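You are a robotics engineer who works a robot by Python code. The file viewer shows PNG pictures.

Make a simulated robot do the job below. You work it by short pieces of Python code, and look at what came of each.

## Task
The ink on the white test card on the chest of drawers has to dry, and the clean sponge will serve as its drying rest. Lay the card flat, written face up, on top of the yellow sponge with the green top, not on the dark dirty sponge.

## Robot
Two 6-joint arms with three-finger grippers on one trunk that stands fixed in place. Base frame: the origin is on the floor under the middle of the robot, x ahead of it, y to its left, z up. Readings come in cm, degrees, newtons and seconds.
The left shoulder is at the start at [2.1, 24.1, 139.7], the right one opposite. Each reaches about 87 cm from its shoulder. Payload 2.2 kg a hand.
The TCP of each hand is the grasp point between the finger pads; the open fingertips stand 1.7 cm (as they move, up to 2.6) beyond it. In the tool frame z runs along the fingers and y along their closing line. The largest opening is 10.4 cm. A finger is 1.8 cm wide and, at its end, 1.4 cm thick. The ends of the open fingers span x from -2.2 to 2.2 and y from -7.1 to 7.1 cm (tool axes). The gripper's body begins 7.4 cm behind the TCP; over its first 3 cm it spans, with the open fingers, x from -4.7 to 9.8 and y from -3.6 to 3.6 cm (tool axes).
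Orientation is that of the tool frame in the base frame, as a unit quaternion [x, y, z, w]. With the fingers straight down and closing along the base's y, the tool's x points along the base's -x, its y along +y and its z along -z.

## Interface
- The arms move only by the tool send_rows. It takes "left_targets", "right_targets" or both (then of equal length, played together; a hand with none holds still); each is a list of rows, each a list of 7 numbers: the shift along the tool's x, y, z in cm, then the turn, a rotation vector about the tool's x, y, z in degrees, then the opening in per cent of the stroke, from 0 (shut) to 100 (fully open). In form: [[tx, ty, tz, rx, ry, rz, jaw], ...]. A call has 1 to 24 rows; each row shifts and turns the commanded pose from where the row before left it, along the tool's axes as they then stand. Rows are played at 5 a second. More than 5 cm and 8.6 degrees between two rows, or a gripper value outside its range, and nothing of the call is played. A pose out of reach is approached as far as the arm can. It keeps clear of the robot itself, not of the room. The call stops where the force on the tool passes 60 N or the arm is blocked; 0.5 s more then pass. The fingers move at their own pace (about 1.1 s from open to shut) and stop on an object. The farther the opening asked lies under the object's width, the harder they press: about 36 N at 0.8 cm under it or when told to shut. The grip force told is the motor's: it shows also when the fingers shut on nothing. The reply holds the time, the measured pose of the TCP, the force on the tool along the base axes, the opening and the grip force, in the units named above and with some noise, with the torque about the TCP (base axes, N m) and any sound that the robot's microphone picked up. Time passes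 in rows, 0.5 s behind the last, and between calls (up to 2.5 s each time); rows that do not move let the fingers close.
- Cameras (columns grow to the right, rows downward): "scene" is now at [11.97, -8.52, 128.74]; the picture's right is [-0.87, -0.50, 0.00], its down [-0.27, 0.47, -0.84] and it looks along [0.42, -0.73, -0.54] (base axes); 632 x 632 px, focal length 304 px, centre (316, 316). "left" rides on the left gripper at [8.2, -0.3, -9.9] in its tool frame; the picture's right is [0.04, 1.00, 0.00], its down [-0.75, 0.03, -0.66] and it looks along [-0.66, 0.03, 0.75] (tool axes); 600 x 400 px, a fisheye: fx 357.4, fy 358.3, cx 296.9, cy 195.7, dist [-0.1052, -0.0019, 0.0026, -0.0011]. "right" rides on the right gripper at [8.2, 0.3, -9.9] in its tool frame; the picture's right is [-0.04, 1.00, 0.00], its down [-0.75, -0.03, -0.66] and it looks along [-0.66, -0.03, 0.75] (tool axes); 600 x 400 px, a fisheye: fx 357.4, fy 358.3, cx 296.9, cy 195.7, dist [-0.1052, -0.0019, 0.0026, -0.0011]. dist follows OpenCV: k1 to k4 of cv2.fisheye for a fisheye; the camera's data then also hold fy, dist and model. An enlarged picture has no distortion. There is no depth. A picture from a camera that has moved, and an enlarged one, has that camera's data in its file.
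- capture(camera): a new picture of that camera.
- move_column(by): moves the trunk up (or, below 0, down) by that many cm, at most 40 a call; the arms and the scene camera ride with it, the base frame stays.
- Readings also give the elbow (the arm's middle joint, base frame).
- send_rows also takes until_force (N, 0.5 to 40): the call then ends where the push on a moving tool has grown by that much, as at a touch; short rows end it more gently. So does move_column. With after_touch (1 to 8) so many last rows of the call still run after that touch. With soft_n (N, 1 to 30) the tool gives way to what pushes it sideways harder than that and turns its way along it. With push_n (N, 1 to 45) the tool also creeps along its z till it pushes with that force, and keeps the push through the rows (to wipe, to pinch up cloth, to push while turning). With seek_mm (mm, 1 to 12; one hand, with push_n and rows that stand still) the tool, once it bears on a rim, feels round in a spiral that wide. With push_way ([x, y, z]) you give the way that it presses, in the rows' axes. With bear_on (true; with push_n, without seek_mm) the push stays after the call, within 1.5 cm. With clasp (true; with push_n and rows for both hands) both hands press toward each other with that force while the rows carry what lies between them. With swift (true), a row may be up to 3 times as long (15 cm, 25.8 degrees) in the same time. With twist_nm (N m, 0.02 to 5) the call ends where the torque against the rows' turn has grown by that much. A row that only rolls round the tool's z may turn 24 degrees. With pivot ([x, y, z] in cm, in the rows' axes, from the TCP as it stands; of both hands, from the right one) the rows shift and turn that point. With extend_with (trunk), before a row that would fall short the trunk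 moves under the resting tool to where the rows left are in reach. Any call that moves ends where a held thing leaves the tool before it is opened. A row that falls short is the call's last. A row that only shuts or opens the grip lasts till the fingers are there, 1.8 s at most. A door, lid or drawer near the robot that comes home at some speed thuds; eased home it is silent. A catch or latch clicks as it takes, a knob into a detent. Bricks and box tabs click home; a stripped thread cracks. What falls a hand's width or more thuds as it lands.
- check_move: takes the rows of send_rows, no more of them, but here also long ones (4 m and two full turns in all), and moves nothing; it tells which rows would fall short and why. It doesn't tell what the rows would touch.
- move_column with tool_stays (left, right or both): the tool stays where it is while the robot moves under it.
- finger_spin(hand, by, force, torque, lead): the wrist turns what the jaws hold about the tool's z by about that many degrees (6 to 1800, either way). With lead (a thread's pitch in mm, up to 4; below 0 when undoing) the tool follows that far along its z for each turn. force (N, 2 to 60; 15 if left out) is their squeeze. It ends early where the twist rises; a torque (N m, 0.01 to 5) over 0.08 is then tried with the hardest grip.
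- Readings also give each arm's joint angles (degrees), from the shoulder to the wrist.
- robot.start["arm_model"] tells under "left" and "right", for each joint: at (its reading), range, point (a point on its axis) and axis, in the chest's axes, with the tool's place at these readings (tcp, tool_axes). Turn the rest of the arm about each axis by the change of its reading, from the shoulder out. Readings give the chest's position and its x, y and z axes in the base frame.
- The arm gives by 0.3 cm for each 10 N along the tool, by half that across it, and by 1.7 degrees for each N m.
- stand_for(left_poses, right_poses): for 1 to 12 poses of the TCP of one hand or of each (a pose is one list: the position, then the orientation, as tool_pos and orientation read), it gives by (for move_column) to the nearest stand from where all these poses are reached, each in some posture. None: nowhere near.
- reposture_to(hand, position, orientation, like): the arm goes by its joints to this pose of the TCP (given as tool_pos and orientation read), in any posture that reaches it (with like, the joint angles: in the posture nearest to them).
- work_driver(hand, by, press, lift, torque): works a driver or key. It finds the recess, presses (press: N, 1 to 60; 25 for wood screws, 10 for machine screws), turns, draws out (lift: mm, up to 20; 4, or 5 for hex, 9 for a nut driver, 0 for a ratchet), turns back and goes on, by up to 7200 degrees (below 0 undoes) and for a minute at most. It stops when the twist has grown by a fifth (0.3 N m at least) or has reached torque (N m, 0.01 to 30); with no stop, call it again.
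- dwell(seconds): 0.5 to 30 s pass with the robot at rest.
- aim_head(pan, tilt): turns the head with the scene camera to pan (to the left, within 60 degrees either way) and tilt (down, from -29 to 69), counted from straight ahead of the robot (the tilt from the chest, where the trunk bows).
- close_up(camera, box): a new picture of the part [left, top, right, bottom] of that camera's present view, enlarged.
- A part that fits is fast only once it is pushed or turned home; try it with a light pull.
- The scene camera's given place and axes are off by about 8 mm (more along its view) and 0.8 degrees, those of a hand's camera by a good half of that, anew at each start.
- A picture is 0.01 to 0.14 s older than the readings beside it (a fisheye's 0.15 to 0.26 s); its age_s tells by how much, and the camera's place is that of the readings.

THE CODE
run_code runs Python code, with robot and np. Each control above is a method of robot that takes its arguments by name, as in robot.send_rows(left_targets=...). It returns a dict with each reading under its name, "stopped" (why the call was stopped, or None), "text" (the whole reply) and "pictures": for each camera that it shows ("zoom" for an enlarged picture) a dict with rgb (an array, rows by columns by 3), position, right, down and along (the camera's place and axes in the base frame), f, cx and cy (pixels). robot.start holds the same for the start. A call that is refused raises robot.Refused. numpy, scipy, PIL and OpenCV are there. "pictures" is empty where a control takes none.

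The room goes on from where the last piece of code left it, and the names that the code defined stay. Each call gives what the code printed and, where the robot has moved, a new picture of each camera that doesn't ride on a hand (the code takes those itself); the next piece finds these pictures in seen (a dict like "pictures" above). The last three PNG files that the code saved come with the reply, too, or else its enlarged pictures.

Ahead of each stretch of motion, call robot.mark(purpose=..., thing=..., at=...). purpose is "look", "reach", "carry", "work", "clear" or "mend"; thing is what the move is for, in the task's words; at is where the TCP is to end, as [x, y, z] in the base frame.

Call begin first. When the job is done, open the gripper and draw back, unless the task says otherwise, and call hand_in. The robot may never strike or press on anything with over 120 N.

Request:
begin()

```text
The code runs in /workdir/runs/start0.
time_s: 0.0
left_tool_pos: [61.59, 24.17, 104.73]
left_orientation: [0.0, 1.0, 0.001, 0.0]
left_force: [0.6, -1.6, 0.4]
left_wrist_torque: [0.03, -0.02, 0.01]
left_grip_width: 10.39
left_grasp_force: 0.1
left_joint angles: [50.0, 0.0, 0.0, 57.1, 0.0, -106.7, 0.0]
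left_elbow: [30.23, 24.15, 120.03]
right_tool_pos: [32.03, -35.87, 109.66]
right_orientation: [0.0, 1.0, 0.0, 0.0]
right_force: [-0.7, 1.8, -0.5]
right_wrist_torque: [0.01, -0.02, 0.0]
right_grip_width: 10.39
right_grasp_force: 0.1
right_joint angles: [-36.5, 132.7, 0.0, 130.4, 92.4, -36.0, 54.1]
right_elbow: [18.42, -49.36, 156.6]
trunk travel left (down, up): [-58.8, 15.3]
chest position: [0.25, 0.0, 139.7]
chest axes: [[1.0, -0.0004, -0.0059], [0.0004, 1.0, 0.0001], [0.0059, -0.0001, 1.0]]
head pan, tilt: [-60.2, 32.9]
at 0 s; pictures: scene
```

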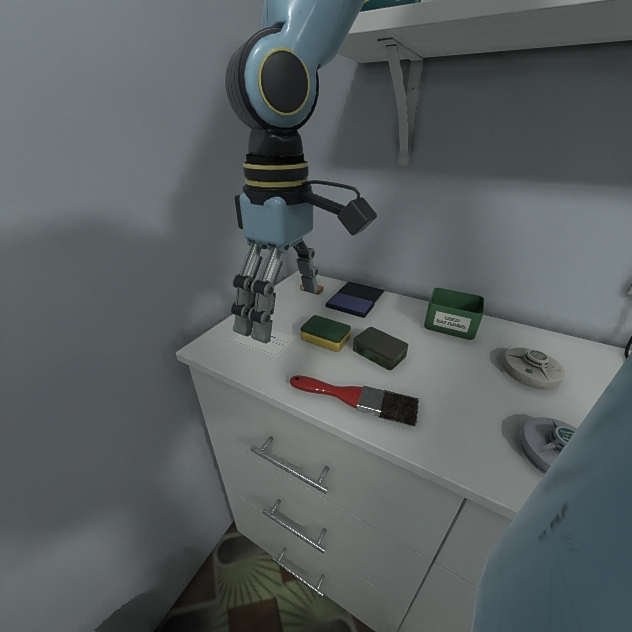

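```python
from PIL import Image
import json
print({k:(v if k not in('pictures',) else None) for k,v in robot.start.items()})
s=robot.start['pictures']['scene']
print({k:v for k,v in s.items() if k!='rgb'})
r=robot.capture(camera='right')
p=r['pictures']['right']
print({k:v for k,v in p.items() if k!='rgb'})
Image.fromarray(p['rgb']).save('r0.png')
R0=p
z=robot.close_up(camera='scene',box=[170,250,430,420])
Z0=z['pictures']['zoom']
print({k:v for k,v in Z0.items() if k!='rgb'})
Image.fromarray(Z0['rgb']).save('z0.png')
```

```text
{'stopped': None, 'text': 'time_s: 0.0\nleft_tool_pos: [61.59, 24.17, 104.73]\nleft_orientation: [0.0, 1.0, 0.001, 0.0]\nleft_force: [0.6, -1.6, 0.4]\nleft_wrist_torque: [0.03, -0.02, 0.01]\nleft_grip_width: 10.39\nleft_grasp_force: 0.1\nleft_joint angles: [50.0, 0.0, 0.0, 57.1, 0.0, -106.7, 0.0]\nleft_elbow: [30.23, 24.15, 120.03]\nright_tool_pos: [32.03, -35.87, 109.66]\nright_orientation: [0.0, 1.0, 0.0, 0.0]\nright_force: [-0.7, 1.8, -0.5]\nright_wrist_torque: [0.01, -0.02, 0.0]\nright_grip_width: 10.39\nright_grasp_force: 0.1\nright_joint angles: [-36.5, 132.7, 0.0, 130.4, 92.4, -36.0, 54.1]\nright_elbow: [18.42, -49.36, 156.6]\ntrunk travel left (down, up): [-58.8, 15.3]\nchest position: [0.25, 0.0, 139.7]\nchest axes: [[1.0, -0.0004, -0.0059], [0.0004, 1.0, 0.0001], [0.0059, -0.0001, 1.0]]\nhead pan, tilt: [-60.2, 32.9]', 'time_s': 0.0, 'left_tool_pos': [61.59, 24.17, 104.73], 'left_orientation': [0.0, 1.0, 0.001, 0.0], 'left_force': [0.6, -1.6, 0.4], 'left_wrist_torque': [0.03, -0.02, 0.01], 'left_grip_width': 10.39, 'left_grasp_force': 0.1, 'left_joint angles': [50.0, 0.0, 0.0, 57.1, 0.0, -106.7, 0.0], 'left_elbow': [30.23, 24.15, 120.03], 'right_tool_pos': [32.03, -35.87, 109.66], 'right_orientation': [0.0, 1.0, 0.0, 0.0], 'right_force':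 [-0.7, 1.8, -0.5], 'right_wrist_torque': [0.01, -0.02, 0.0], 'right_grip_width': 10.39, 'right_grasp_force': 0.1, 'right_joint angles': [-36.5, 132.7, 0.0, 130.4, 92.4, -36.0, 54.1], 'right_elbow': [18.42, -49.36, 156.6], 'trunk travel left (down, up)': [-58.8, 15.3], 'chest position': [0.25, 0.0, 139.7], 'chest axes': [[1.0, -0.0004, -0.0059], [0.0004, 1.0, 0.0001], [0.0059, -0.0001, 1.0]], 'head pan, tilt': [-60.2, 32.9], 'pictures': None, 'arm_model': {'left': {'at': [49.96, -0.01, 0.0, 57.08, -0.02, -106.72, -0.01], 'range': [[-66.0, 170.0], [-23.0, 147.0], [0.0, 0.0], [2.0, 144.0], [-164.0, 164.0], [-115.0, 115.0], [-172.0, 172.0]], 'point': [[1.94, 17.03, 0.02], [1.94, 24.13, 0.02], [9.83, 24.13, -6.6], [30.18, 24.13, -19.72], [40.77, 24.12, -19.65], [61.36, 24.12, -13.33], [61.39, 24.12, -18.83]], 'axis': [[0.0, -1.0, 0.0001], [0.643, 0.0001, 0.7659], [0.0, 0.0, 0.0], [-0.0001, -1.0, 0.0002], [-0.956, 0.0, -0.2934], [0.0, -1.0, -0.0001], [-0.0059, -0.0001, 1.0]], 'slides': [False, False, False, False, False, False, False], 'tcp': [61.49, 24.13, -34.55], 'tool_axes': [[-1.0, 0.0002, -0.0059], [0.0002, 1.0, 0.0001], [0.0059, 0.0001, -1.0]]}, 'right': {'at': [-36.54, 132.71, 0.0, 130.45, 92.36, -36.05, 54.1], 'range': [[-66.0, 170.0], [-23.0, 147.0], [0.0, 0.0], [2.0, 144.0], [-164.0, 164.0], [-115.0, 115.0], [-172.0, 172.0]], 'point': [[1.94, -17.01, 0.03], [1.94, -24.11, 0.03], [6.1, -31.67, 5.64], [18.24, -49.32, 16.93], [24.3, -46.19, 8.84], [31.84, -35.93, -8.53], [31.87, -35.92, -14.03]], 'axis': [[0.0, -1.0, 0.0001], [-0.8037, 0.0001, 0.595], [0.0, 0.0, 0.0], [0.4373, 0.6783, 0.5905], [0.3498, 0.4766, -0.8065], [0.8098, -0.5866, 0.0046], [0.0057, 0.0001, -1.0]], 'slides': [False, False, False, False, False, False, False], 'tcp': [31.96, -35.92, -29.75], 'tool_axes':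 [[-1.0, 0.0004, -0.0057], [0.0004, 1.0, 0.0001], [0.0057, 0.0001, -1.0]]}}}
{'position': array([ 11.97,  -8.52, 128.74]), 'right': array([-8.676e-01, -4.972e-01,  3.000e-04]), 'down': array([-0.2704,  0.4713, -0.8395]), 'along': array([ 0.4173, -0.7285, -0.5434]), 'f': 303.6, 'cx': 316.0, 'cy': 316.0, 'age_s': 0.033}
{'position': array([ 23.79, -35.45, 119.67]), 'right': array([4.030e-02, 9.992e-01, 6.000e-04]), 'down': array([ 0.7531, -0.0308,  0.6571]), 'along': array([ 0.6566, -0.0261, -0.7538]), 'f': 357.4, 'cx': 296.9, 'cy': 195.7, 'fy': 358.3, 'dist': array([-0.1052, -0.0019,  0.0026, -0.0011]), 'model': 'fisheye', 'age_s': 0.2}
{'position': array([ 11.97,  -8.52, 128.74]), 'right': array([-8.676e-01, -4.972e-01,  3.000e-04]), 'down': array([-0.2704,  0.4713, -0.8395]), 'along': array([ 0.4173, -0.7285, -0.5434]), 'f': 738.0, 'cx': 354.9, 'cy': 269.8, 'age_s': 0.033}
at 0 s; pictures: r0.png, z0.png
```

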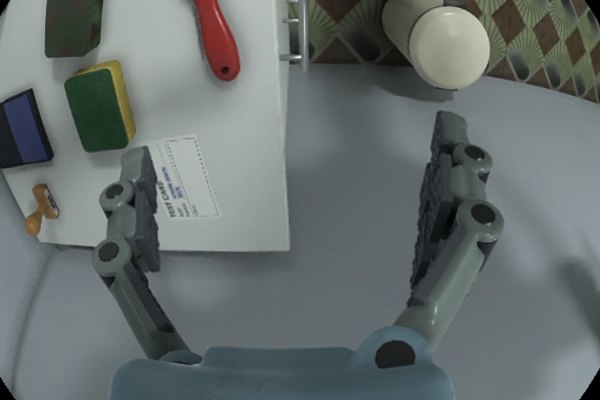

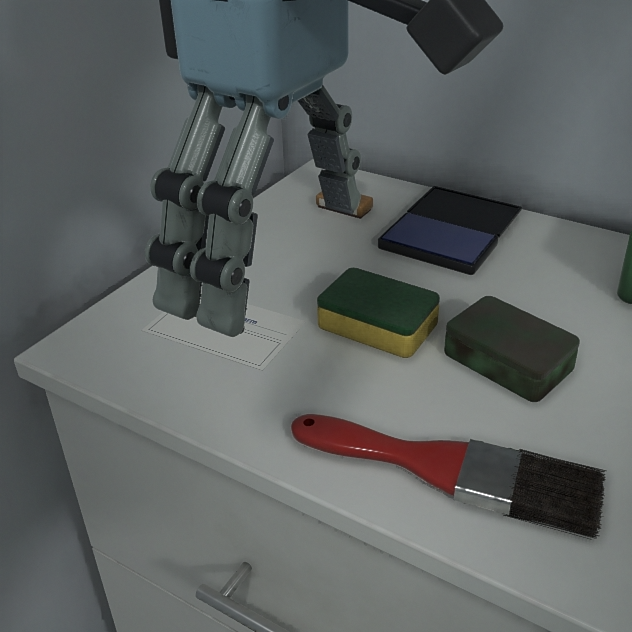

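```python
Z1=robot.close_up(camera='scene',box=[205,295,315,385])['pictures']['zoom']
Image.fromarray(Z1['rgb']).save('z1.png')
Z2=robot.close_up(camera='right',box=[110,110,310,270])['pictures']['zoom']
Image.fromarray(Z2['rgb']).save('z2.png')
Z3=robot.close_up(camera='right',box=[20,20,220,180])['pictures']['zoom']
Image.fromarray(Z3['rgb']).save('z3.png')
for Z in (Z1,Z2,Z3): print(Z['rgb'].shape,{k:v for k,v in Z.items() if k!='rgb'})
```

```text
(632, 632, 3) {'position': array([ 11.97,  -8.52, 128.74]), 'right': array([-8.676e-01, -4.972e-01,  3.000e-04]), 'down': array([-0.2704,  0.4713, -0.8395]), 'along': array([ 0.4173, -0.7285, -0.5434]), 'f': 1744.5, 'cx': 637.7, 'cy': 178.1, 'age_s': 0.033}
(600, 600, 3) {'position': array([ 23.79, -35.45, 119.67]), 'right': array([4.030e-02, 9.992e-01, 6.000e-04]), 'down': array([ 0.7531, -0.0308,  0.6571]), 'along': array([ 0.6566, -0.0261, -0.7538]), 'f': 914.2, 'cx': 565.5, 'cy': 318.0, 'age_s': 0.2}
(600, 600, 3) {'position': array([ 23.79, -35.45, 119.67]), 'right': array([4.030e-02, 9.992e-01, 6.000e-04]), 'down': array([ 0.7531, -0.0308,  0.6571]), 'along': array([ 0.6566, -0.0261, -0.7538]), 'f': 500.8, 'cx': 709.9, 'cy': 535.7, 'age_s': 0.2}
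at 0 s; pictures: z1.png, z2.png, z3.png
```

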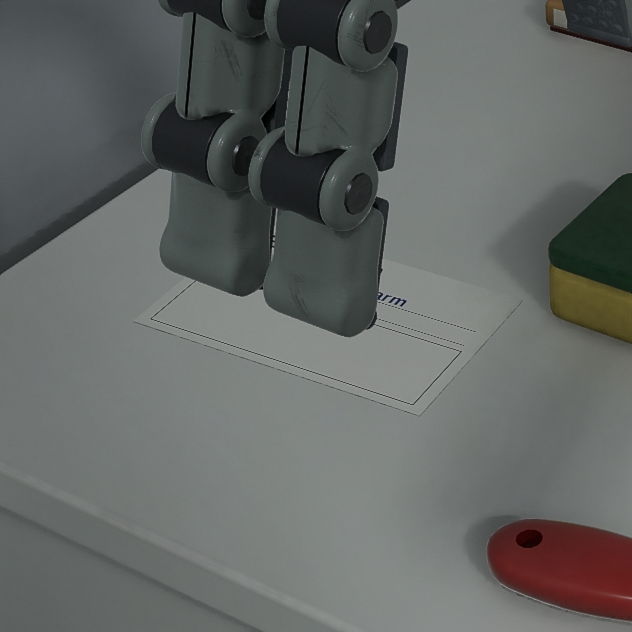

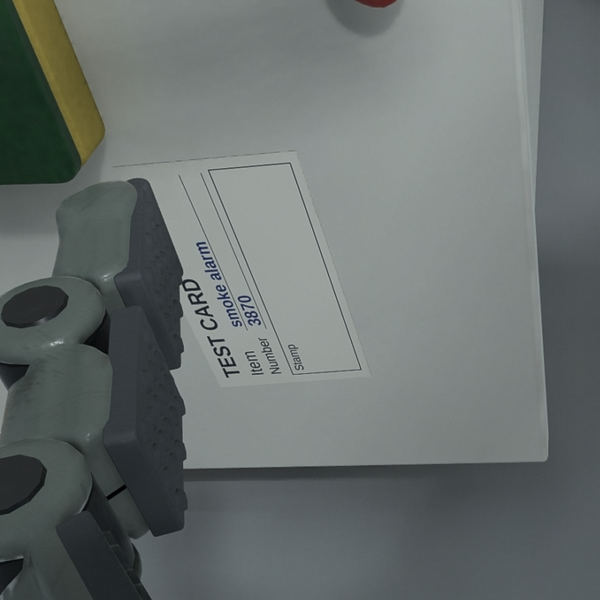

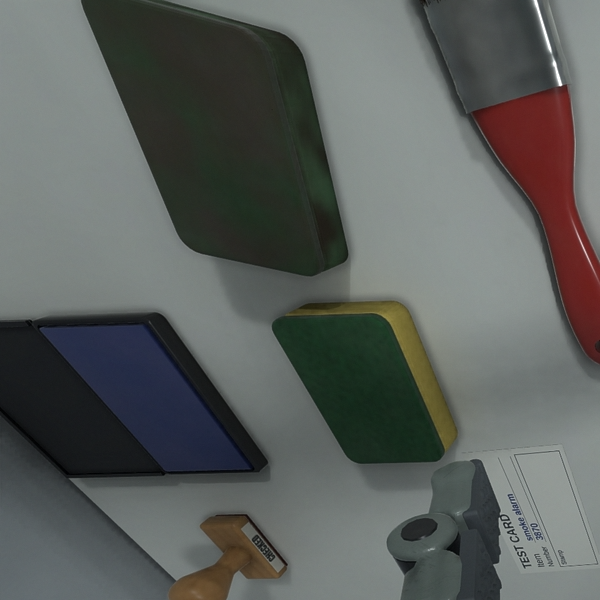

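```python
import cv2
from scipy.spatial.transform import Rotation as Rot
np.set_printoptions(precision=2,suppress=True)
def ray(P,u,v):
    if P.get('model')=='fisheye':
        K=np.array([[P['f'],0,P['cx']],[0,P['fy'],P['cy']],[0,0,1]])
        x,y=cv2.fisheye.undistortPoints(np.array([[[u,v]]],float),K,np.array(P['dist']))[0,0]
    else:
        x=(u-P['cx'])/P['f']; y=(v-P['cy'])/P.get('fy',P['f'])
    d=np.array(P['right'])*x+np.array(P['down'])*y+np.array(P['along'])
    return np.array(P['position'],float),d/np.linalg.norm(d)
def tri(*obs):
    A=np.zeros((3,3));b=np.zeros(3);rs=[ray(*o) for o in obs]
    for o,d in rs:
        M=np.eye(3)-np.outer(d,d);A+=M;b+=M@o
    X=np.linalg.solve(A,b)
    return X,[round(float(np.linalg.norm(np.cross(X-o,d))),2) for o,d in rs]
def onz(P,u,v,z):
    o,d=ray(P,u,v);return o+d*(z-o[2])/d[2]
def proj(P,X):
    d=np.array(X,float)-P['position'];x,y,z=d@P['right'],d@P['down'],d@P['along']
    if P.get('model')=='fisheye':
        K=np.array([[P['f'],0,P['cx']],[0,P['fy'],P['cy']],[0,0,1]])
        return cv2.fisheye.distortPoints(np.array([[[x/z,y/z]]]),K,np.array(P['dist']))[0,0]
    return np.array([P['cx']+P['f']*x/z,P['cy']+P['f']*y/z])
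print('A',tri((Z1,133,321),(Z2,371,376)))
print('B',tri((Z1,419,415),(Z2,298,151)))
print('C',tri((Z1,523,299),(Z2,113,166)))
print('box',tri((Z1,151,319),(Z2,361,369)),tri((Z1,414,404),(Z2,291,163)),tri((Z1,462,351),(Z2,208,170)))
print('corner',tri((Z0,15,361),(Z2,547,460)))
print('brush hole',tri((Z0,309,422),(R0,226,70)))
print('sponge top near',tri((Z0,410,334),(Z3,385,317)),tri((Z0,318,300),(Z3,441,458)),tri((Z0,440,293),(Z3,274,319)),tri((Z0,352,268),(Z3,355,462)))
```

```text
A (array([ 57.4 , -47.02,  85.49]), [0.15, 0.15])
B (array([ 43.36, -47.38,  86.29]), [0.18, 0.18])
C (array([ 43.93, -55.45,  86.14]), [0.26, 0.26])
box (array([ 56.79, -47.42,  85.56]), [0.15, 0.15]) (array([ 43.93, -47.83,  86.26]), [0.16, 0.16]) (array([ 44.29, -51.53,  86.05]), [0.2, 0.2])
corner (array([ 64.57, -38.15,  85.28]), [0.0, 0.0])
brush hole (array([ 35.38, -42.6 ,  88.08]), [0.16, 0.16])
sponge top near (array([ 32.58, -54.32,  89.84]), [0.17, 0.17]) (array([ 42.43, -55.25,  89.27]), [0.22, 0.22]) (array([ 32.12, -59.52,  91.18]), [0.26, 0.26]) (array([ 42.39, -61.39,  89.4 ]), [0.18, 0.18])
at 0 s; pictures: none, as the robot has not moved
```

```python
S0=robot.start['pictures']['scene']
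for z in (85,86,87,88):
    a=[onz(Z2,*p,z) for p in [(371,376),(298,151),(113,166),(220,386)]]
    b=[onz(Z1,*p,z) for p in [(133,321),(419,415),(523,299)]]
    print(z,'hand',[x[:2] for x in a],np.linalg.norm(a[0]-a[1]).round(2),np.linalg.norm(a[1]-a[2]).round(2),np.linalg.norm(a[0]-a[3]).round(2))
    print(z,'scene',[x[:2] for x in b],np.linalg.norm(b[0]-b[1]).round(2),np.linalg.norm(b[1]-b[2]).round(2))
print('front edge',[onz(S0,*p,86) for p in [(176,352),(515,513)]],[onz(Z2,*p,86) for p in [(546,460),(513,0)]])
print('back edge',[onz(S0,*p,86) for p in [(298,271),(620,347)]])
def ony(P,u,v,y):
    o,d=ray(P,u,v);return o+d*(y-o[1])/d[1]
print('shelf back',ony(S0,358,62,-84),ony(S0,630,40,-84),'bracket',ony(S0,403,165,-84))
Z4=robot.close_up(camera='scene',box=[300,0,632,200])['pictures']['zoom']
Image.fromarray(Z4['rgb']).save('z4.png')
Z5=robot.close_up(camera='scene',box=[280,300,390,410])['pictures']['zoom']
Image.fromarray(Z5['rgb']).save('z5.png')
Z6=robot.close_up(camera='scene',box=[190,130,410,350])['pictures']['zoom']
Image.fromarray(Z6['rgb']).save('z6.png')
```

```text
85 hand [array([ 57.66, -47.16]), array([ 43.91, -47.86]), array([ 44.33, -56.15]), array([ 58.08, -55.41])] 13.77 8.3 8.26
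85 scene [array([ 58.13, -47.53]), array([ 44.53, -48.58]), array([ 45.1 , -56.73])] 13.65 8.17
86 hand [array([ 56.68, -46.83]), array([ 43.33, -47.5 ]), array([ 43.74, -55.56]), array([ 57.09, -54.84])] 13.37 8.06 8.02
86 scene [array([ 57.08, -46.64]), array([ 43.78, -47.67]), array([ 44.34, -55.63])] 13.33 7.99
87 hand [array([ 55.71, -46.49]), array([ 42.75, -47.14]), array([ 43.14, -54.96]), array([ 56.1 , -54.26])] 12.97 7.82 7.78
87 scene [array([ 56.02, -45.75]), array([ 43.04, -46.75]), array([ 43.58, -54.53])] 13.02 7.8
88 hand [array([ 54.73, -46.15]), array([ 42.17, -46.79]), array([ 42.55, -54.36]), array([ 55.11, -53.69])] 12.58 7.59 7.54
88 scene [array([ 54.97, -44.85]), array([ 42.29, -45.83]), array([ 42.82, -53.43])] 12.71 7.61
front edge [array([ 64.16, -37.98,  86.  ]), array([ -0.87, -37.93,  86.  ])] [array([ 63.71, -38.15,  86.  ]), array([ 37.24, -37.94,  86.  ])]
back edge [array([ 63.87, -86.95,  86.  ]), array([-20.59, -88.6 ,  86.  ])]
shelf back [ 45.13 -84.   138.81] [  1.39 -84.   138.68] bracket [ 32.67 -84.   120.15]
at 0 s; pictures: z4.png, z5.png, z6.png
```

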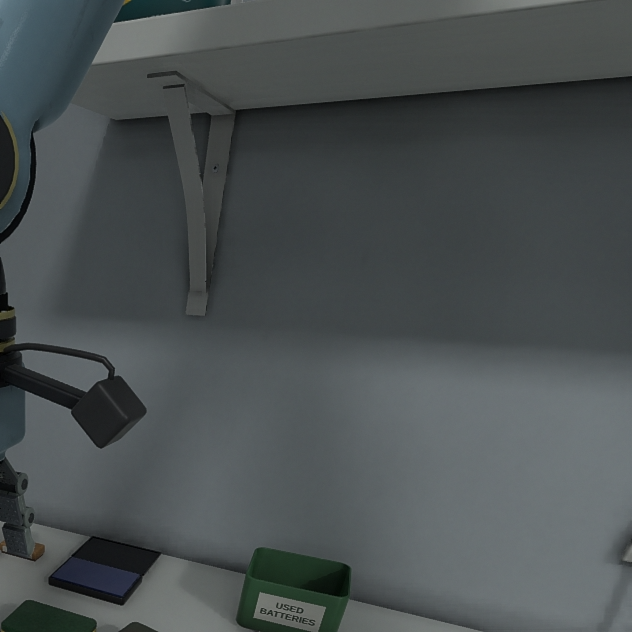

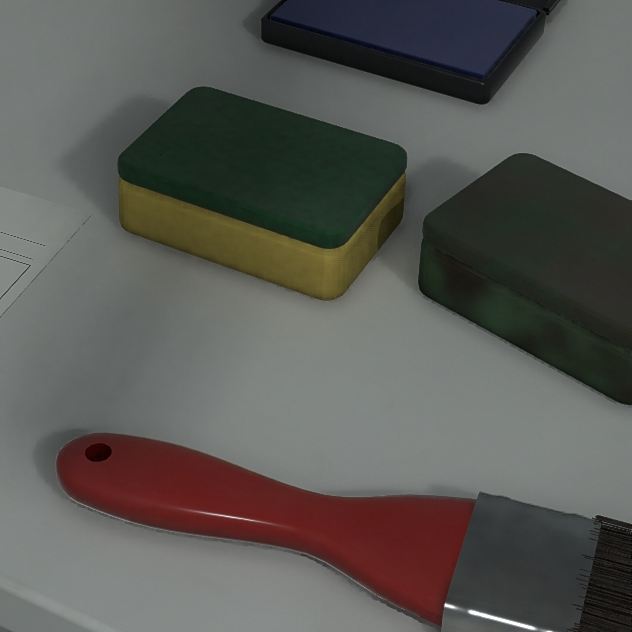

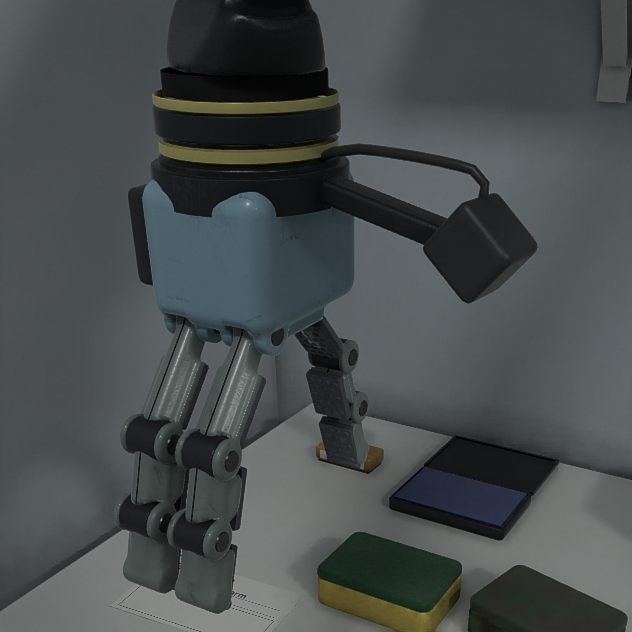

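```python
from scipy.optimize import least_squares
AM=robot.start['arm_model']['right']
def fk(q,chest=(0.25,0,139.7)):
    R=np.eye(3);t=np.zeros(3);pts=[]
    for i in range(7):
        p=np.array(AM['point'][i]);a=np.array(AM['axis'][i])
        pts.append(R@p+t)
        if np.linalg.norm(a)<.5: continue
        Ri=Rot.from_rotvec(a/np.linalg.norm(a)*np.radians(q[i]-AM['at'][i])).as_matrix()
        t=t+R@(p-Ri@p);R=R@Ri
    C=np.array(robot.start['chest axes']).T
    return C@(R@np.array(AM['tcp'])+t)+chest, C@R@np.array(AM['tool_axes']).T,[C@p+chest for p in pts]
print(fk(AM['at'])[:2])
idx=[0,1,3,4,5,6]
lo=np.array(AM['range'])[idx,0];hi=np.array(AM['range'])[idx,1]
def ik(p,R,q0,chest=(0.25,0,139.7)):
    def f(x):
        q=np.zeros(7);q[idx]=x
        P,Q,_=fk(q,chest)
        return np.r_[P-p,30*Rot.from_matrix(Q@R.T).as_rotvec()]
    s=least_squares(f,np.clip(np.array(q0)[idx],lo+.01,hi-.01),bounds=(lo,hi))
    q=np.zeros(7);q[idx]=s.x
    return q,np.linalg.norm(s.fun)
Rdown=Rot.from_quat([0,1,0,0]).as_matrix()
def Rp(pitch,yaw=0):
    # pitch 90 = fingers down; 0 = fingers along -y
    return Rot.from_euler('z',yaw,degrees=True).as_matrix()@Rot.from_euler('x',-(90-pitch),degrees=True).as_matrix()@Rdown
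print(Rp(0))
from scipy.spatial.transform import Slerp
def sim(way,q,chest,n=4):
    for (p0,R0_),(p1,R1) in zip(way[:-1],way[1:]):
        sl=Slerp([0,1],Rot.from_matrix([R0_,R1]))
        for s in np.linspace(0,1,n*3+1)[1:]:
            q,e=ik(np.array(p0)*(1-s)+np.array(p1)*s,sl(s).as_matrix(),q,chest)
            if abs(s*n-round(s*n))<1e-6: print('  ',q.round(0),round(e,2),'elbow',fk(q,chest)[2][3].round(0))
        print('->',p1)
    return q
way=[([32,-35.9,109.7],Rp(90)),([50,-50,89],Rp(90)),([50,-39,89],Rp(90)),([51,-33,94],Rp(45)),([52,-33,87],Rp(3)),([52,-36,95],Rp(8)),([40,-52,91],Rp(10))]
for dz in (0,-12,-25):
    print('dz',dz);sim(way,AM['at'],(0.25,0,139.7+dz),2)
poses=[list(p)+list(Rot.from_matrix(R).as_quat()) for p,R in way[1:]]
print(robot.stand_for(right_poses=poses)['text'])
```

```text
(array([ 32.02, -35.93, 109.76]), array([[-1.,  0., -0.],
       [ 0.,  1.,  0.],
       [ 0.,  0., -1.]]))
[[-1.  0.  0.]
 [ 0.  0. -1.]
 [ 0. -1. -0.]]
dz 0
   [-62. 144.   0. 100. 128. -20.  17.] 0.0 elbow [ 28. -44. 150.]
   [-66. 140.   0.  89. 139. -19.  -0.] 11.32 elbow [ 27. -46. 147.]
-> [50, -50, 89]
   [-66. 146.   0.  93. 140. -16.   6.] 11.05 elbow [ 29. -43. 148.]
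   [-66. 147.   0.  96. 144. -12.   4.] 11.53 elbow [ 30. -43. 148.]
-> [50, -39, 89]
   [-66. 147.   0. 102.  73. -17.  72.] 15.2 elbow [ 30. -43. 148.]
   [-64. 147.   0. 110.  49. -35.  92.] 21.95 elbow [ 29. -43. 149.]
-> [51, -33, 94]
   [-66. 147.   0. 113.  42. -52.  94.] 28.54 elbow [ 30. -43. 148.]
   [-66. 147.   0. 116.  40. -67.  91.] 35.68 elbow [ 30. -43. 148.]
-> [52, -33, 87]
   [-66. 147.   0. 115.  40. -68.  90.] 32.27 elbow [ 30. -43. 148.]
   [-66. 147.   0. 114.  41. -70.  90.] 29.08 elbow [ 30. -43. 148.]
-> [52, -36, 95]
   [-66. 147.   0. 113.  50. -70.  88.] 23.19 elbow [ 30. -43. 148.]
   [-66. 147.   0. 112.  57. -71.  86.] 19.91 elbow [ 30. -43. 148.]
-> [40, -52, 91]
dz -12
   [-40. 137.   0. 108. 122. -38.  20.] 0.0 elbow [ 21. -48. 145.]
   [-66. 145.   0.  78. 155. -33. -12.] 1.9 elbow [ 29. -44. 136.]
-> [50, -50, 89]
   [-65. 147.   0.  83. 158. -28. -11.] 2.61 elbow [ 30. -43. 137.]
   [-61. 147.   0.  92. 155. -22.  -7.] 5.61 elbow [ 29. -43. 139.]
-> [50, -39, 89]
   [-53. 147.   0. 107.  92. -25.  54.] 12.23 elbow [ 27. -43. 142.]
   [-49. 147.   0. 118.  64. -42.  77.] 19.41 elbow [ 26. -43. 144.]
-> [51, -33, 94]
   [-57. 147.   0. 119.  46. -59.  88.] 25.17 elbow [ 28. -43. 141.]
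   [-66. 147.   0. 118.  36. -79.  90.] 30.69 elbow [ 30. -43. 136.]
-> [52, -33, 87]
   [-63. 147.   0. 119.  39. -80.  88.] 28.05 elbow [ 29. -43. 138.]
   [-59. 147.   0. 120.  42. -79.  85.] 25.56 elbow [ 28. -43. 140.]
-> [52, -36, 95]
   [-65. 147.   0. 115.  48. -81.  88.] 17.88 elbow [ 30. -43. 137.]
   [-66. 147.   0. 113.  55. -81.  86.] 11.34 elbow [ 30. -43. 136.]
-> [40, -52, 91]
dz -25
   [-21. 136.   0. 109. 129. -56.  15.] 0.0 elbow [ 14. -48. 137.]
   [-51. 143.   0.  80. 149. -48.  -8.] 0.0 elbow [ 25. -45. 130.]
-> [50, -50, 89]
   [-48. 147.   0.  88. 149. -43.  -2.] 0.76 elbow [ 26. -43. 132.]
   [-44. 147.   0.  97. 147. -37.   2.] 3.84 elbow [ 24. -43. 133.]
-> [50, -39, 89]
   [-36. 147.   0. 111. 108. -37.  38.] 10.9 elbow [ 22. -43. 136.]
   [-32. 147.   0. 122.  80. -48.  60.] 18.2 elbow [ 20. -43. 138.]
-> [51, -33, 94]
   [-41. 147.   0. 125.  56. -65.  76.] 23.04 elbow [ 23. -43. 134.]
   [-54. 147.   0. 125.  41. -88.  82.] 27.39 elbow [ 27. -43. 129.]
-> [52, -33, 87]
   [-49. 147.   0. 125.  44. -87.  79.] 25.19 elbow [ 26. -43. 131.]
   [-44. 147.   0. 126.  48. -85.  74.] 23.16 elbow [ 24. -43. 133.]
-> [52, -36, 95]
   [-49. 147.   0. 122.  54. -88.  78.] 14.83 elbow [ 26. -43. 131.]
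   [-57. 147.   0. 118.  58. -91.  81.] 6.54 elbow [ 28. -43. 128.]
-> [40, -52, 91]
by: None
at 0 s; pictures: scene
```

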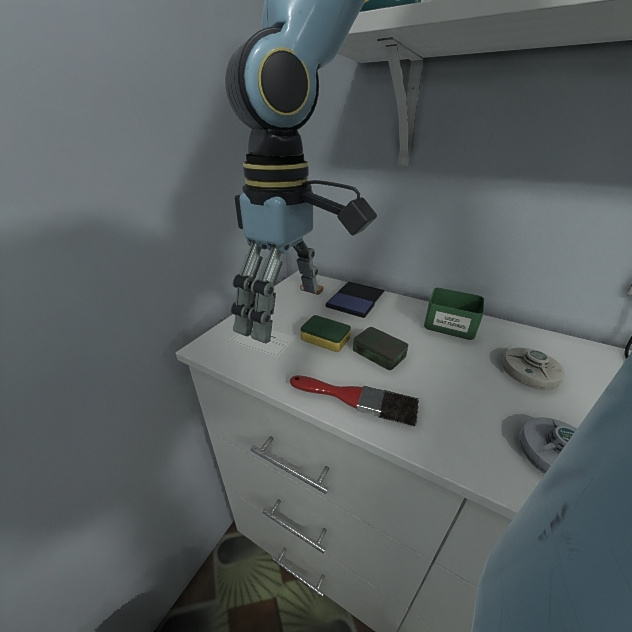

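```python
import time
def mkfk(AM):
    P=np.array(AM['point']);A=np.array(AM['axis']);at=np.array(AM['at'])
    Ks=[]
    for a in A:
        n=np.linalg.norm(a);a=a/n if n>.5 else a
        Ks.append(np.array([[0,-a[2],a[1]],[a[2],0,-a[0]],[-a[1],a[0],0]]))
    C=np.array(robot.start['chest axes']).T;tcp=np.array(AM['tcp']);TA=np.array(AM['tool_axes']).T
    def f(q,chest):
        R=C.copy();t=np.array(chest,float);pts=[];ax=[]
        for i in range(7):
            pts.append(R@P[i]+t);ax.append(R@A[i])
            if i==2: continue
            th=np.radians(q[i]-at[i]);K=Ks[i];Ri=np.eye(3)+np.sin(th)*K+(1-np.cos(th))*K@K
            t=t+R@(P[i]-Ri@P[i]);R=R@Ri
        return R@tcp+t,R@TA,np.array(pts),np.array(ax)
    return f
FK={h:mkfk(robot.start['arm_model'][h]) for h in('left','right')}
def ik2(p,R,q0,chest,h='right',it=40):
    q=np.array(q0,float)
    for k in range(it):
        P,Q,pts,ax=FK[h](q,chest)
        e=np.r_[p-P,30*cv2.Rodrigues(R@Q.T)[0].ravel()]
        if np.linalg.norm(e)<.01:break
        J=np.vstack([np.cross(ax[idx],P-pts[idx]).T,30*ax[idx].T])
        d=np.degrees(np.linalg.solve(J.T@J+1.0*np.eye(6),J.T@e))
        d*=min(1,30/np.abs(d).max())
        q[idx]=np.clip(q[idx]+d,lo,hi)
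    return q,np.linalg.norm(e)
rng=np.random.default_rng(0)
def allik(p,R,chest,h='right',n=40):
    out=[]
    for k in range(n):
        q0=np.zeros(7);q0[idx]=rng.uniform(lo,hi)
        q,e=ik2(np.array(p,float),R,q0,chest,h)
        if e<.05 and not any(np.abs(q-o).max()<3 for o in out): out.append(q)
    return out
t=time.time()
keys=[('press',[50,-50,89],Rp(90)),('slid',[50,-39,89],Rp(90)),('pinch',[51,-35,87],Rp(3)),('pinch y30',[47,-35,87],Rp(3,30)),('place',[39,-52,91],Rp(10)),('place y30',[35,-52,91],Rp(10,30))]
for dz in (0,-15,-30):
    ch=(0.25,0,139.7+dz)
    for n,p,R in keys:
        print(dz,n)
        for q in allik(p,R,ch): print('     ',q.round(0),FK['right'](q,ch)[2][3].round(0))
print(time.time()-t)
```

```text
0 press
      [ 31.  28.   0.  53.  24. -86. -16.] [ 20. -40. 115.]
      [  31.   28.    0.   53. -156.   86.  164.] [ 20. -40. 115.]
0 slid
      [ 25.  18.   0.  68.  16. -93.  -7.] [ 18. -35. 111.]
0 pinch
0 pinch y30
      [  10.   -8.    0.   50. -109.  -67.   32.] [ 11. -20. 107.]
      [  10.   -8.    0.   50.   71.   67. -148.] [ 11. -20. 107.]
0 place
      [  8.   8.   0.  66. -73. -84.  15.] [  9. -29. 106.]
      [   8.    8.    0.   66.  107.   84. -165.] [ 10. -29. 106.]
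0 place y30
      [-17.  15.   0.  89. -74. -58.  15.] [ -5. -33. 107.]
      [ -17.   15.    0.   89.  106.   58. -165.] [ -5. -33. 107.]
-15 press
      [-66. 146.   0.  74. 158. -38. -14.] [ 29. -44. 133.]
      [-66. 146.   0.  74. -22.  38. 166.] [ 29. -44. 133.]
      [  33.   34.    0.   74.   30. -109.   -9.] [ 20. -44. 102.]
      [  33.   34.    0.   74. -150.  109.  171.] [ 20. -44. 102.]
-15 slid
-15 pinch
      [ 28. -11.   0.  53. -95. -96.  10.] [ 20. -18.  96.]
      [  28.  -11.    0.   53.   85.   96. -170.] [ 20. -18.  96.]
-15 pinch y30
      [ -1. -12.   0.  91. -98. -60.  -2.] [  5. -17.  91.]
-15 place
      [  4.  12.   0.  98. -68. -94. -11.] [  7. -31.  91.]
      [  4.  12.   0.  98. 112.  94. 169.] [  7. -31.  91.]
-15 place y30
      [-22.  27.   0. 119. -54. -74.  -7.] [ -7. -40.  95.]
-30 press
      [-44. 143.   0.  80. 147. -53.  -7.] [ 23. -45. 127.]
-30 slid
-30 pinch
      [  27.  -14.    0.   80. -101.  -93.  -17.] [ 20. -16.  81.]
      [ 27. -14.   0.  80.  79.  93. 163.] [ 20. -16.  81.]
-30 pinch y30
      [  3. -18.   0. 114. -89. -58. -32.] [  7. -14.  77.]
      [  3. -18.   0. 114.  91.  58. 148.] [  7. -14.  77.]
-30 place
      [  12.   17.    0.  116.  -66. -103.  -35.] [ 12. -34.  78.]
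      [ 12.  17.   0. 116. 114. 103. 145.] [ 12. -34.  78.]
-30 place y30
      [ -49.  127.    0.  139.   19. -110.   67.] [ 20. -52. 121.]
      [ -18.   53.    0.  139.  -31. -101.  -12.] [ -1. -52.  89.]
      [-18.  53.   0. 139. 149. 101. 168.] [ -1. -52.  89.]
      [ -49.  127.    0.  139. -161.  110. -113.] [ 20. -52. 121.]
3.33799409866333
at 0 s; pictures: none, as the robot has not moved
```

```python
for yw in (-84,-88,-92):
    b=ony(Z4,110,120,yw);b2=ony(Z4,630,77,yw);zs=b[2]
    print(yw,'back',b,b2,'front',onz(Z4,95,66,zs),onz(Z4,560,3,zs),'bracket',ony(Z4,196,316,yw),onz(Z4,150,75,zs))
q0=np.array(AM['at'])
def sim2(way,q,chest,n=3):
    for (p0,R0_),(p1,R1) in zip(way[:-1],way[1:]):
        sl=Slerp([0,1],Rot.from_matrix([R0_,R1]))
        for s in np.linspace(0,1,n*3+1)[1:]:
            q,e=ik2(np.array(p0)*(1-s)+np.array(p1)*s,sl(s).as_matrix(),q,chest)
            if abs(s*n-round(s*n))<1e-6: print('  ',q.round(0),round(e,2),'elbow',FK['right'](q,chest)[2][3].round(0),'wrist',FK['right'](q,chest)[2][5].round(0))
        print('->',p1)
    return q
for dz in (-8,-11):
    ch=(0.25,0,139.7+dz)
    way=[([48,-48,101],Rp(70)),([50,-50,89],Rp(70)),([50,-39,89],Rp(70)),([51,-33,92],Rp(40)),([51,-33,87],Rp(3)),([51,-35,87],Rp(3)),([50,-37,95],Rp(8)),([40,-52,91],Rp(10))]
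    q1,e=ik2(np.array(way[0][0],float),way[0][1],[33,30,0,70,25,-100,-10],ch)
    print('dz',dz,q1,e)
    for s in np.linspace(0,1,11):
        P,Q,pts,_=FK['right'](q0*(1-s)+q1*s,ch);print('   tcp',P.round(0),'z',Q[:,2],'elbow',pts[3].round(0),'wrist',pts[5].round(0))
    sim2(way,q1,ch,2)
```

```text
-84 back [ 45.17 -84.   138.64] [  1.26 -84.   138.61] front [ 36.08 -60.06 138.64] [  9.01 -59.26 138.64] bracket [ 32.65 -84.   119.94] [ 33.62 -64.89 138.64]
-88 back [ 46.93 -88.   139.16] [  0.69 -88.   139.14] front [ 37.36 -62.79 139.16] [  8.85 -61.95 139.16] bracket [ 33.75 -88.   119.48] [ 34.77 -67.87 139.16]
-92 back [ 48.69 -92.   139.69] [  0.13 -92.   139.66] front [ 38.64 -65.52 139.69] [  8.7  -64.64 139.69] bracket [ 34.85 -92.   119.01] [ 35.92 -70.86 139.69]
dz -8 [  29.4    27.67    0.     92.98    5.21 -115.    -10.5 ] 3.2980005250709534
   tcp [ 32. -36. 102.] z [-0.  0. -1.] elbow [ 19. -49. 149.] wrist [ 32. -36. 123.]
   tcp [ 36. -40. 104.] z [ 0.15 -0.06 -0.99] elbow [ 14. -53. 146.] wrist [ 33. -39. 125.]
   tcp [ 39. -45. 106.] z [ 0.27 -0.13 -0.95] elbow [ 10. -56. 142.] wrist [ 34. -42. 126.]
   tcp [ 42. -50. 107.] z [ 0.36 -0.21 -0.91] elbow [  7. -58. 137.] wrist [ 34. -45. 126.]
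   tcp [ 43. -54. 108.] z [ 0.41 -0.29 -0.86] elbow [  5. -58. 132.] wrist [ 35. -48. 126.]
   tcp [ 44. -57. 107.] z [ 0.41 -0.37 -0.83] elbow [  5. -58. 126.] wrist [ 35. -49. 125.]
   tcp [ 45. -59. 106.] z [ 0.38 -0.42 -0.82] elbow [  6. -56. 120.] wrist [ 37. -50. 124.]
   tcp [ 46. -59. 105.] z [ 0.33 -0.45 -0.83] elbow [  8. -54. 115.] wrist [ 39. -49. 122.]
   tcp [ 47. -57. 103.] z [ 0.25 -0.44 -0.86] elbow [ 11. -50. 111.] wrist [ 41. -48. 121.]
   tcp [ 48. -54. 102.] z [ 0.17 -0.41 -0.9 ] elbow [ 15. -45. 108.] wrist [ 44. -45. 121.]
   tcp [ 50. -48. 101.] z [ 0.09 -0.36 -0.93] elbow [ 20. -40. 107.] wrist [ 48. -41. 121.]
   [  27.   26.    0.   85.    4. -110.  -10.] 0.0 elbow [ 19. -39. 106.] wrist [ 49. -42. 115.]
   [ 27.  24.   0.  75.   2. -99. -10.] 0.0 elbow [ 19. -38. 105.] wrist [ 50. -43. 109.]
-> [50, -50, 89]
   [  25.   18.    0.   80.   -4. -103.   -8.] 0.0 elbow [ 19. -35. 103.] wrist [ 50. -37. 109.]
   [  25.   11.    0.   83.  -11. -106.   -7.] 0.0 elbow [ 19. -30. 102.] wrist [ 50. -32. 109.]
-> [50, -39, 89]
   [  25.   -0.    0.   82.  -37. -103.  -10.] 0.0 elbow [ 19. -24. 102.] wrist [ 50. -24. 108.]
   [ 26.  -9.   0.  76. -59. -99.  -7.] 0.0 elbow [ 19. -18. 102.] wrist [ 51. -17. 106.]
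-> [51, -33, 92]
   [ 27. -12.   0.  58. -78. -94.   7.] 0.0 elbow [ 20. -17. 103.] wrist [ 51. -13.  97.]
   [ 42. -11.   0.  13. -90. -99.  35.] 0.29 elbow [ 27. -18. 109.] wrist [ 51. -12.  88.]
-> [51, -33, 87]
   [ 43. -10.   0.  11. -89. -98.  37.] 0.12 elbow [ 27. -18. 109.] wrist [ 51. -13.  88.]
   [ 43.  -9.   0.  11. -89. -97.  37.] 0.01 elbow [ 28. -19. 109.] wrist [ 51. -14.  88.]
-> [51, -35, 87]
   [ 28.  -9.   0.  49. -92. -95.  14.] 0.0 elbow [ 21. -19. 103.] wrist [ 50. -15.  93.]
   [ 24.  -9.   0.  64. -90. -94.   2.] 0.0 elbow [ 19. -19. 102.] wrist [ 50. -16.  98.]
-> [50, -37, 95]
   [ 14.  -1.   0.  77. -82. -90.  -0.] 0.0 elbow [ 13. -24.  99.] wrist [ 45. -24.  96.]
   [  6.  10.   0.  83. -70. -89.   1.] 0.0 elbow [  8. -30.  98.] wrist [ 40. -31.  95.]
-> [40, -52, 91]
dz -11 [  32.28   28.33    0.     94.63    5.38 -115.    -11.58] 6.059699825842047
   tcp [ 32. -36.  99.] z [-0.  0. -1.] elbow [ 19. -49. 146.] wrist [ 32. -36. 120.]
   tcp [ 36. -40. 101.] z [ 0.15 -0.05 -0.99] elbow [ 14. -53. 143.] wrist [ 33. -39. 122.]
   tcp [ 40. -45. 103.] z [ 0.28 -0.13 -0.95] elbow [ 10. -56. 139.] wrist [ 34. -42. 123.]
   tcp [ 42. -49. 105.] z [ 0.37 -0.21 -0.9 ] elbow [  7. -58. 134.] wrist [ 34. -45. 124.]
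   tcp [ 44. -53. 106.] z [ 0.43 -0.29 -0.86] elbow [  5. -58. 129.] wrist [ 35. -47. 124.]
   tcp [ 45. -57. 106.] z [ 0.44 -0.37 -0.82] elbow [  5. -58. 123.] wrist [ 35. -49. 123.]
   tcp [ 46. -58. 105.] z [ 0.42 -0.42 -0.8 ] elbow [  6. -56. 117.] wrist [ 37. -49. 122.]
   tcp [ 47. -59. 104.] z [ 0.37 -0.45 -0.81] elbow [  9. -54. 112.] wrist [ 39. -49. 121.]
   tcp [ 48. -57. 103.] z [ 0.31 -0.45 -0.84] elbow [ 12. -50. 108.] wrist [ 41. -47. 120.]
   tcp [ 50. -54. 102.] z [ 0.24 -0.42 -0.88] elbow [ 16. -46. 106.] wrist [ 45. -45. 120.]
   tcp [ 51. -48. 102.] z [ 0.16 -0.37 -0.92] elbow [ 21. -40. 105.] wrist [ 48. -41. 121.]
   [  29.   27.    0.   88.    4. -114.  -11.] 0.0 elbow [ 19. -40. 103.] wrist [ 49. -42. 115.]
   [  28.   25.    0.   78.    3. -104.  -11.] 0.0 elbow [ 19. -39. 103.] wrist [ 50. -43. 109.]
-> [50, -50, 89]
   [  27.   19.    0.   83.   -3. -108.   -9.] 0.0 elbow [ 19. -35. 101.] wrist [ 50. -37. 109.]
   [  26.   11.    0.   86.  -11. -111.   -9.] 0.0 elbow [ 20. -31. 100.] wrist [ 50. -32. 109.]
-> [50, -39, 89]
   [  26.   -0.    0.   86.  -37. -107.  -13.] 0.0 elbow [ 20. -24.  99.] wrist [ 50. -24. 108.]
   [  26.  -10.    0.   80.  -61. -102.  -11.] 0.0 elbow [ 20. -18. 100.] wrist [ 51. -17. 106.]
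-> [51, -33, 92]
   [ 26. -12.   0.  65. -80. -95.   1.] 0.0 elbow [ 19. -17. 100.] wrist [ 51. -13.  97.]
   [ 33. -12.   0.  36. -94. -98.  21.] 0.0 elbow [ 23. -17. 102.] wrist [ 51. -12.  88.]
-> [51, -33, 87]
   [ 32. -11.   0.  37. -94. -97.  21.] 0.0 elbow [ 23. -18. 102.] wrist [ 51. -13.  88.]
   [ 32. -10.   0.  38. -93. -97.  20.] 0.0 elbow [ 22. -18. 101.] wrist [ 51. -14.  88.]
-> [51, -35, 87]
   [ 26. -10.   0.  58. -93. -95.   7.] 0.0 elbow [ 20. -18. 100.] wrist [ 50. -15.  93.]
   [ 23. -10.   0.  70. -91. -94.  -3.] 0.0 elbow [ 18. -18.  99.] wrist [ 50. -16.  98.]
-> [50, -37, 95]
   [ 14.  -1.   0.  82. -82. -91.  -6.] 0.0 elbow [ 13. -24.  96.] wrist [ 45. -24.  96.]
   [  5.  11.   0.  89. -69. -91.  -4.] 0.0 elbow [  8. -30.  95.] wrist [ 40. -31.  95.]
-> [40, -52, 91]
at 0 s; pictures: none, as the robot has not moved
```

```python
robot.mark(purpose='look',thing='shelf above the chest of drawers',at=[32.0,-35.9,109.7])
r=robot.aim_head(pan=-60,tilt=5)
print(r['text'])
L0=robot.capture(camera='left')['pictures']['left']
Image.fromarray(L0['rgb']).save('l0.png')
```

```text
time_s: 1.3
left_tool_pos: [61.63, 24.2, 104.77]
left_orientation: [0.0, 1.0, 0.001, 0.0]
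left_force: [1.0, 0.5, -0.5]
left_wrist_torque: [-0.05, 0.02, 0.02]
left_grip_width: 10.39
left_grasp_force: 0.0
left_joint angles: [50.1, 0.0, 0.0, 56.9, 0.0, -106.7, 0.0]
left_elbow: [30.55, 23.93, 120.01]
right_tool_pos: [32.07, -35.88, 109.61]
right_orientation: [0.0, 1.0, 0.0, -0.001]
right_force: [0.0, -0.4, -0.5]
right_wrist_torque: [0.0, -0.02, 0.02]
right_grip_width: 10.39
right_grasp_force: 0.1
right_joint angles: [-36.6, 132.8, 0.0, 130.3, 92.4, -36.0, 54.0]
right_elbow: [18.54, -49.56, 156.38]
trunk travel left (down, up): [-58.8, 15.3]
chest position: [0.25, -0.01, 139.7]
chest axes: [[1.0, 0.0, -0.0059], [0.0, 1.0, 0.0001], [0.0059, -0.0001, 1.0]]
head pan, tilt: [-59.9, 5.0]
at 1 s; pictures: scene, l0.png
```

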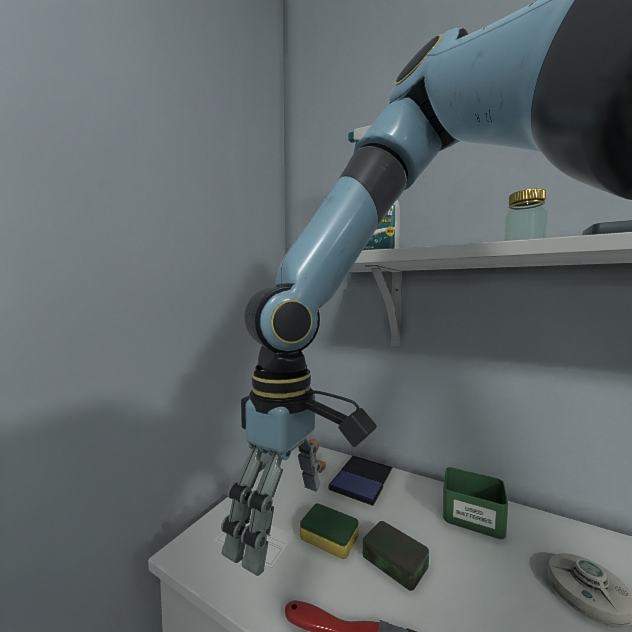

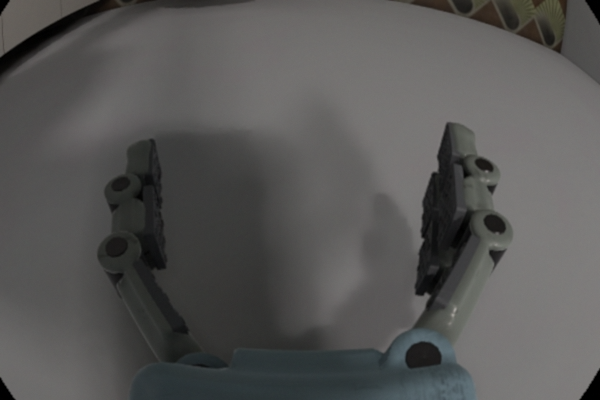

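```python
S1=seen['scene'];print({k:v for k,v in S1.items() if k!='rgb'})
print('wall x',[onz(L0,*p,0) for p in[(420,5),(480,21),(555,50)]],[onz(R0,*p,0) for p in[(330,64),(400,67),(520,82),(590,99)]])
o,d=ray(S1,285,100);print('corner dir',d,[o+d*(x-o[0])/d[0] for x in (66,68,70,72)])
for yw in (-84,-88):
    b=ony(S1,403,271,yw);zs=b[2]
    print(yw,b,ony(S1,630,263,yw),'front',onz(S1,360,263,zs),onz(S1,630,249,zs))
print(proj(S1,[18.54,-49.56,156.38]),proj(S1,[32.07,-35.88,109.61]))
Z=robot.close_up(camera='scene',box=[340,10,500,170])['pictures']['zoom'];Image.fromarray(Z['rgb']).save('a.png');print(Z['f'],proj(Z,[18.54,-49.56,156.38]),(np.array([18.54,-49.56,156.38])-Z['position'])@Z['along'])
Z7=robot.close_up(camera='scene',box=[340,215,480,355])['pictures']['zoom'];Image.fromarray(Z7['rgb']).save('b.png')
```

```text
{'position': array([ 12.23,  -8.87, 133.72]), 'right': array([-0.87, -0.5 ,  0.  ]), 'down': array([-0.04,  0.07, -1.  ]), 'along': array([ 0.5 , -0.86, -0.09]), 'f': 303.6, 'cx': 316.0, 'cy': 316.0, 'age_s': 0.017}
wall x [array([67.06, 65.66,  0.  ]), array([67.2, 90.5, -0. ]), array([ 66.93, 134.21,   0.  ])] [array([ 66.9, -25.4,   0. ]), array([67.4 ,  0.55,  0.  ]), array([67.56, 58.46,  0.  ]), array([ 67.1 , 117.09,   0.  ])]
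corner dir [ 0.5 -0.7  0.5] [array([ 66.  , -84.  , 187.77]), array([ 68.  , -86.8 , 189.78]), array([ 70.  , -89.59, 191.79]), array([ 72.  , -92.39, 193.8 ])]
-84 [ 31.26 -84.   138.22] [ -8.71 -84.   138.43] front [ 31.92 -57.82 138.22] [ -0.8  -55.99 138.22]
-88 [ 32.28 -88.   138.45] [ -9.82 -88.   138.68] front [ 32.97 -60.43 138.45] [ -1.49 -58.5  138.45]
[441.01  99.14] [284.64 497.75]
1199.3 [399.03 352.06] 36.263085
at 1 s; pictures: a.png, b.png
```

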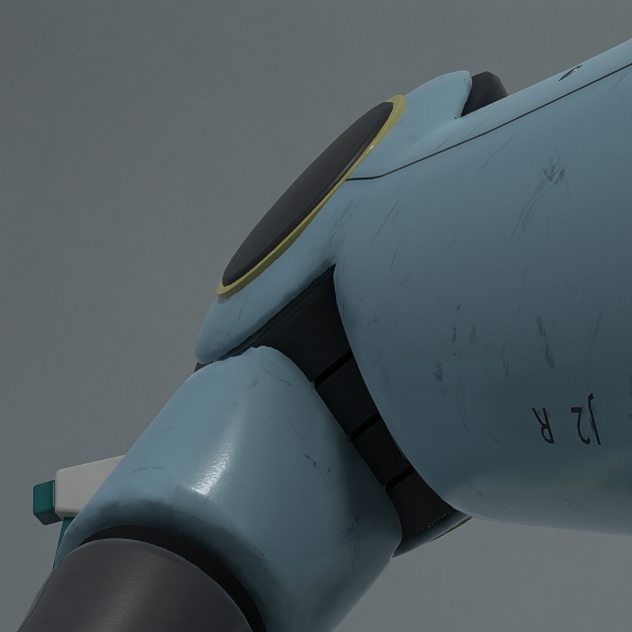

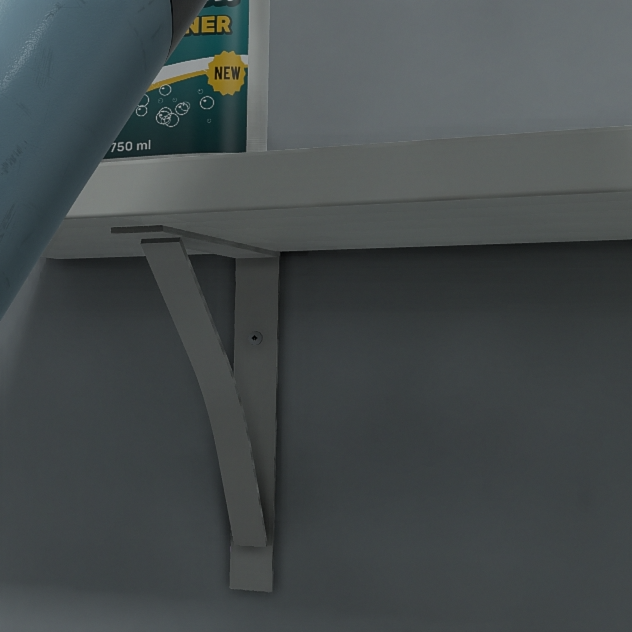

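```python
def pose(p,R): return [float(x) for x in list(p)+list(Rot.from_matrix(R).as_quat())]
for n,p,R in [('pinch',[50,-34,87.5],Rp(3)),('pinch47',[47,-34,87.5],Rp(3)),('pre47',[47,-30,88],Rp(3)),('pinch y15',[47,-34,87.5],Rp(3,15)),('place',[39,-51,92],Rp(10))]:
    print(n,robot.stand_for(right_poses=[pose(p,R)])['text'])
# force a low trunk with a low left pose
for zl in (70,62,56,50):
    print(zl,robot.stand_for(left_poses=[pose([35,24,zl],Rdown)])['text'],robot.stand_for(left_poses=[pose([35,24,zl],Rdown)],right_poses=[pose([48,-32,87.5],Rp(3))])['text'])
for dz in (-22,-25,-28):
    ch=(0.25,0,139.7+dz)
    for p in ([49.3,-49.6,90],[49.3,-39,90],[47,-39,90],[45,-39,90],[45,-39,100]):
        q,e=ik2(np.array(p,float),Rdown,[-45,140,0,90,140,-45,0],ch);print(dz,p,q.round(0),round(e,2))
```

```text
pinch by: None
pinch47 by: None
pre47 by: None
pinch y15 by: None
place by: -10.0
70 by: -10.0 by: None
62 by: -20.0 by: None
56 by: -20.0 by: None
50 by: -30.0 by: None
-22 [49.3, -49.6, 90] [-52. 143.   0.  82. 148. -45.  -7.] 0.0
-22 [49.3, -39, 90] [-50. 147.   0.  94. 153. -36.   2.] 5.66
-22 [47, -39, 90] [-48. 147.   0.  99. 147. -34.   7.] 3.76
-22 [45, -39, 90] [-45. 147.   0. 103. 141. -33.  12.] 2.06
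-22 [45, -39, 100] [-32. 147.   0. 104. 144. -46.  10.] 1.71
-25 [49.3, -49.6, 90] [-48. 142.   0.  82. 147. -48.  -6.] 0.0
-25 [49.3, -39, 90] [-46. 147.   0.  94. 153. -39.   3.] 5.33
-25 [47, -39, 90] [-43. 147.   0. 100. 147. -38.   7.] 3.44
-25 [45, -39, 90] [-41. 147.   0. 104. 141. -37.  12.] 1.73
-25 [45, -39, 100] [-28. 147.   0. 103. 146. -50.   8.] 2.0
-28 [49.3, -49.6, 90] [-44. 142.   0.  83. 146. -52.  -6.] 0.0
-28 [49.3, -39, 90] [-43. 147.   0.  95. 153. -43.   3.] 5.18
-28 [47, -39, 90] [-39. 147.   0. 100. 148. -42.   7.] 3.3
-28 [45, -39, 90] [-37. 147.   0. 104. 142. -41.  11.] 1.6
-28 [45, -39, 100] [-25. 147.   0. 102. 147. -54.   7.] 2.45
at 1 s; pictures: scene
```

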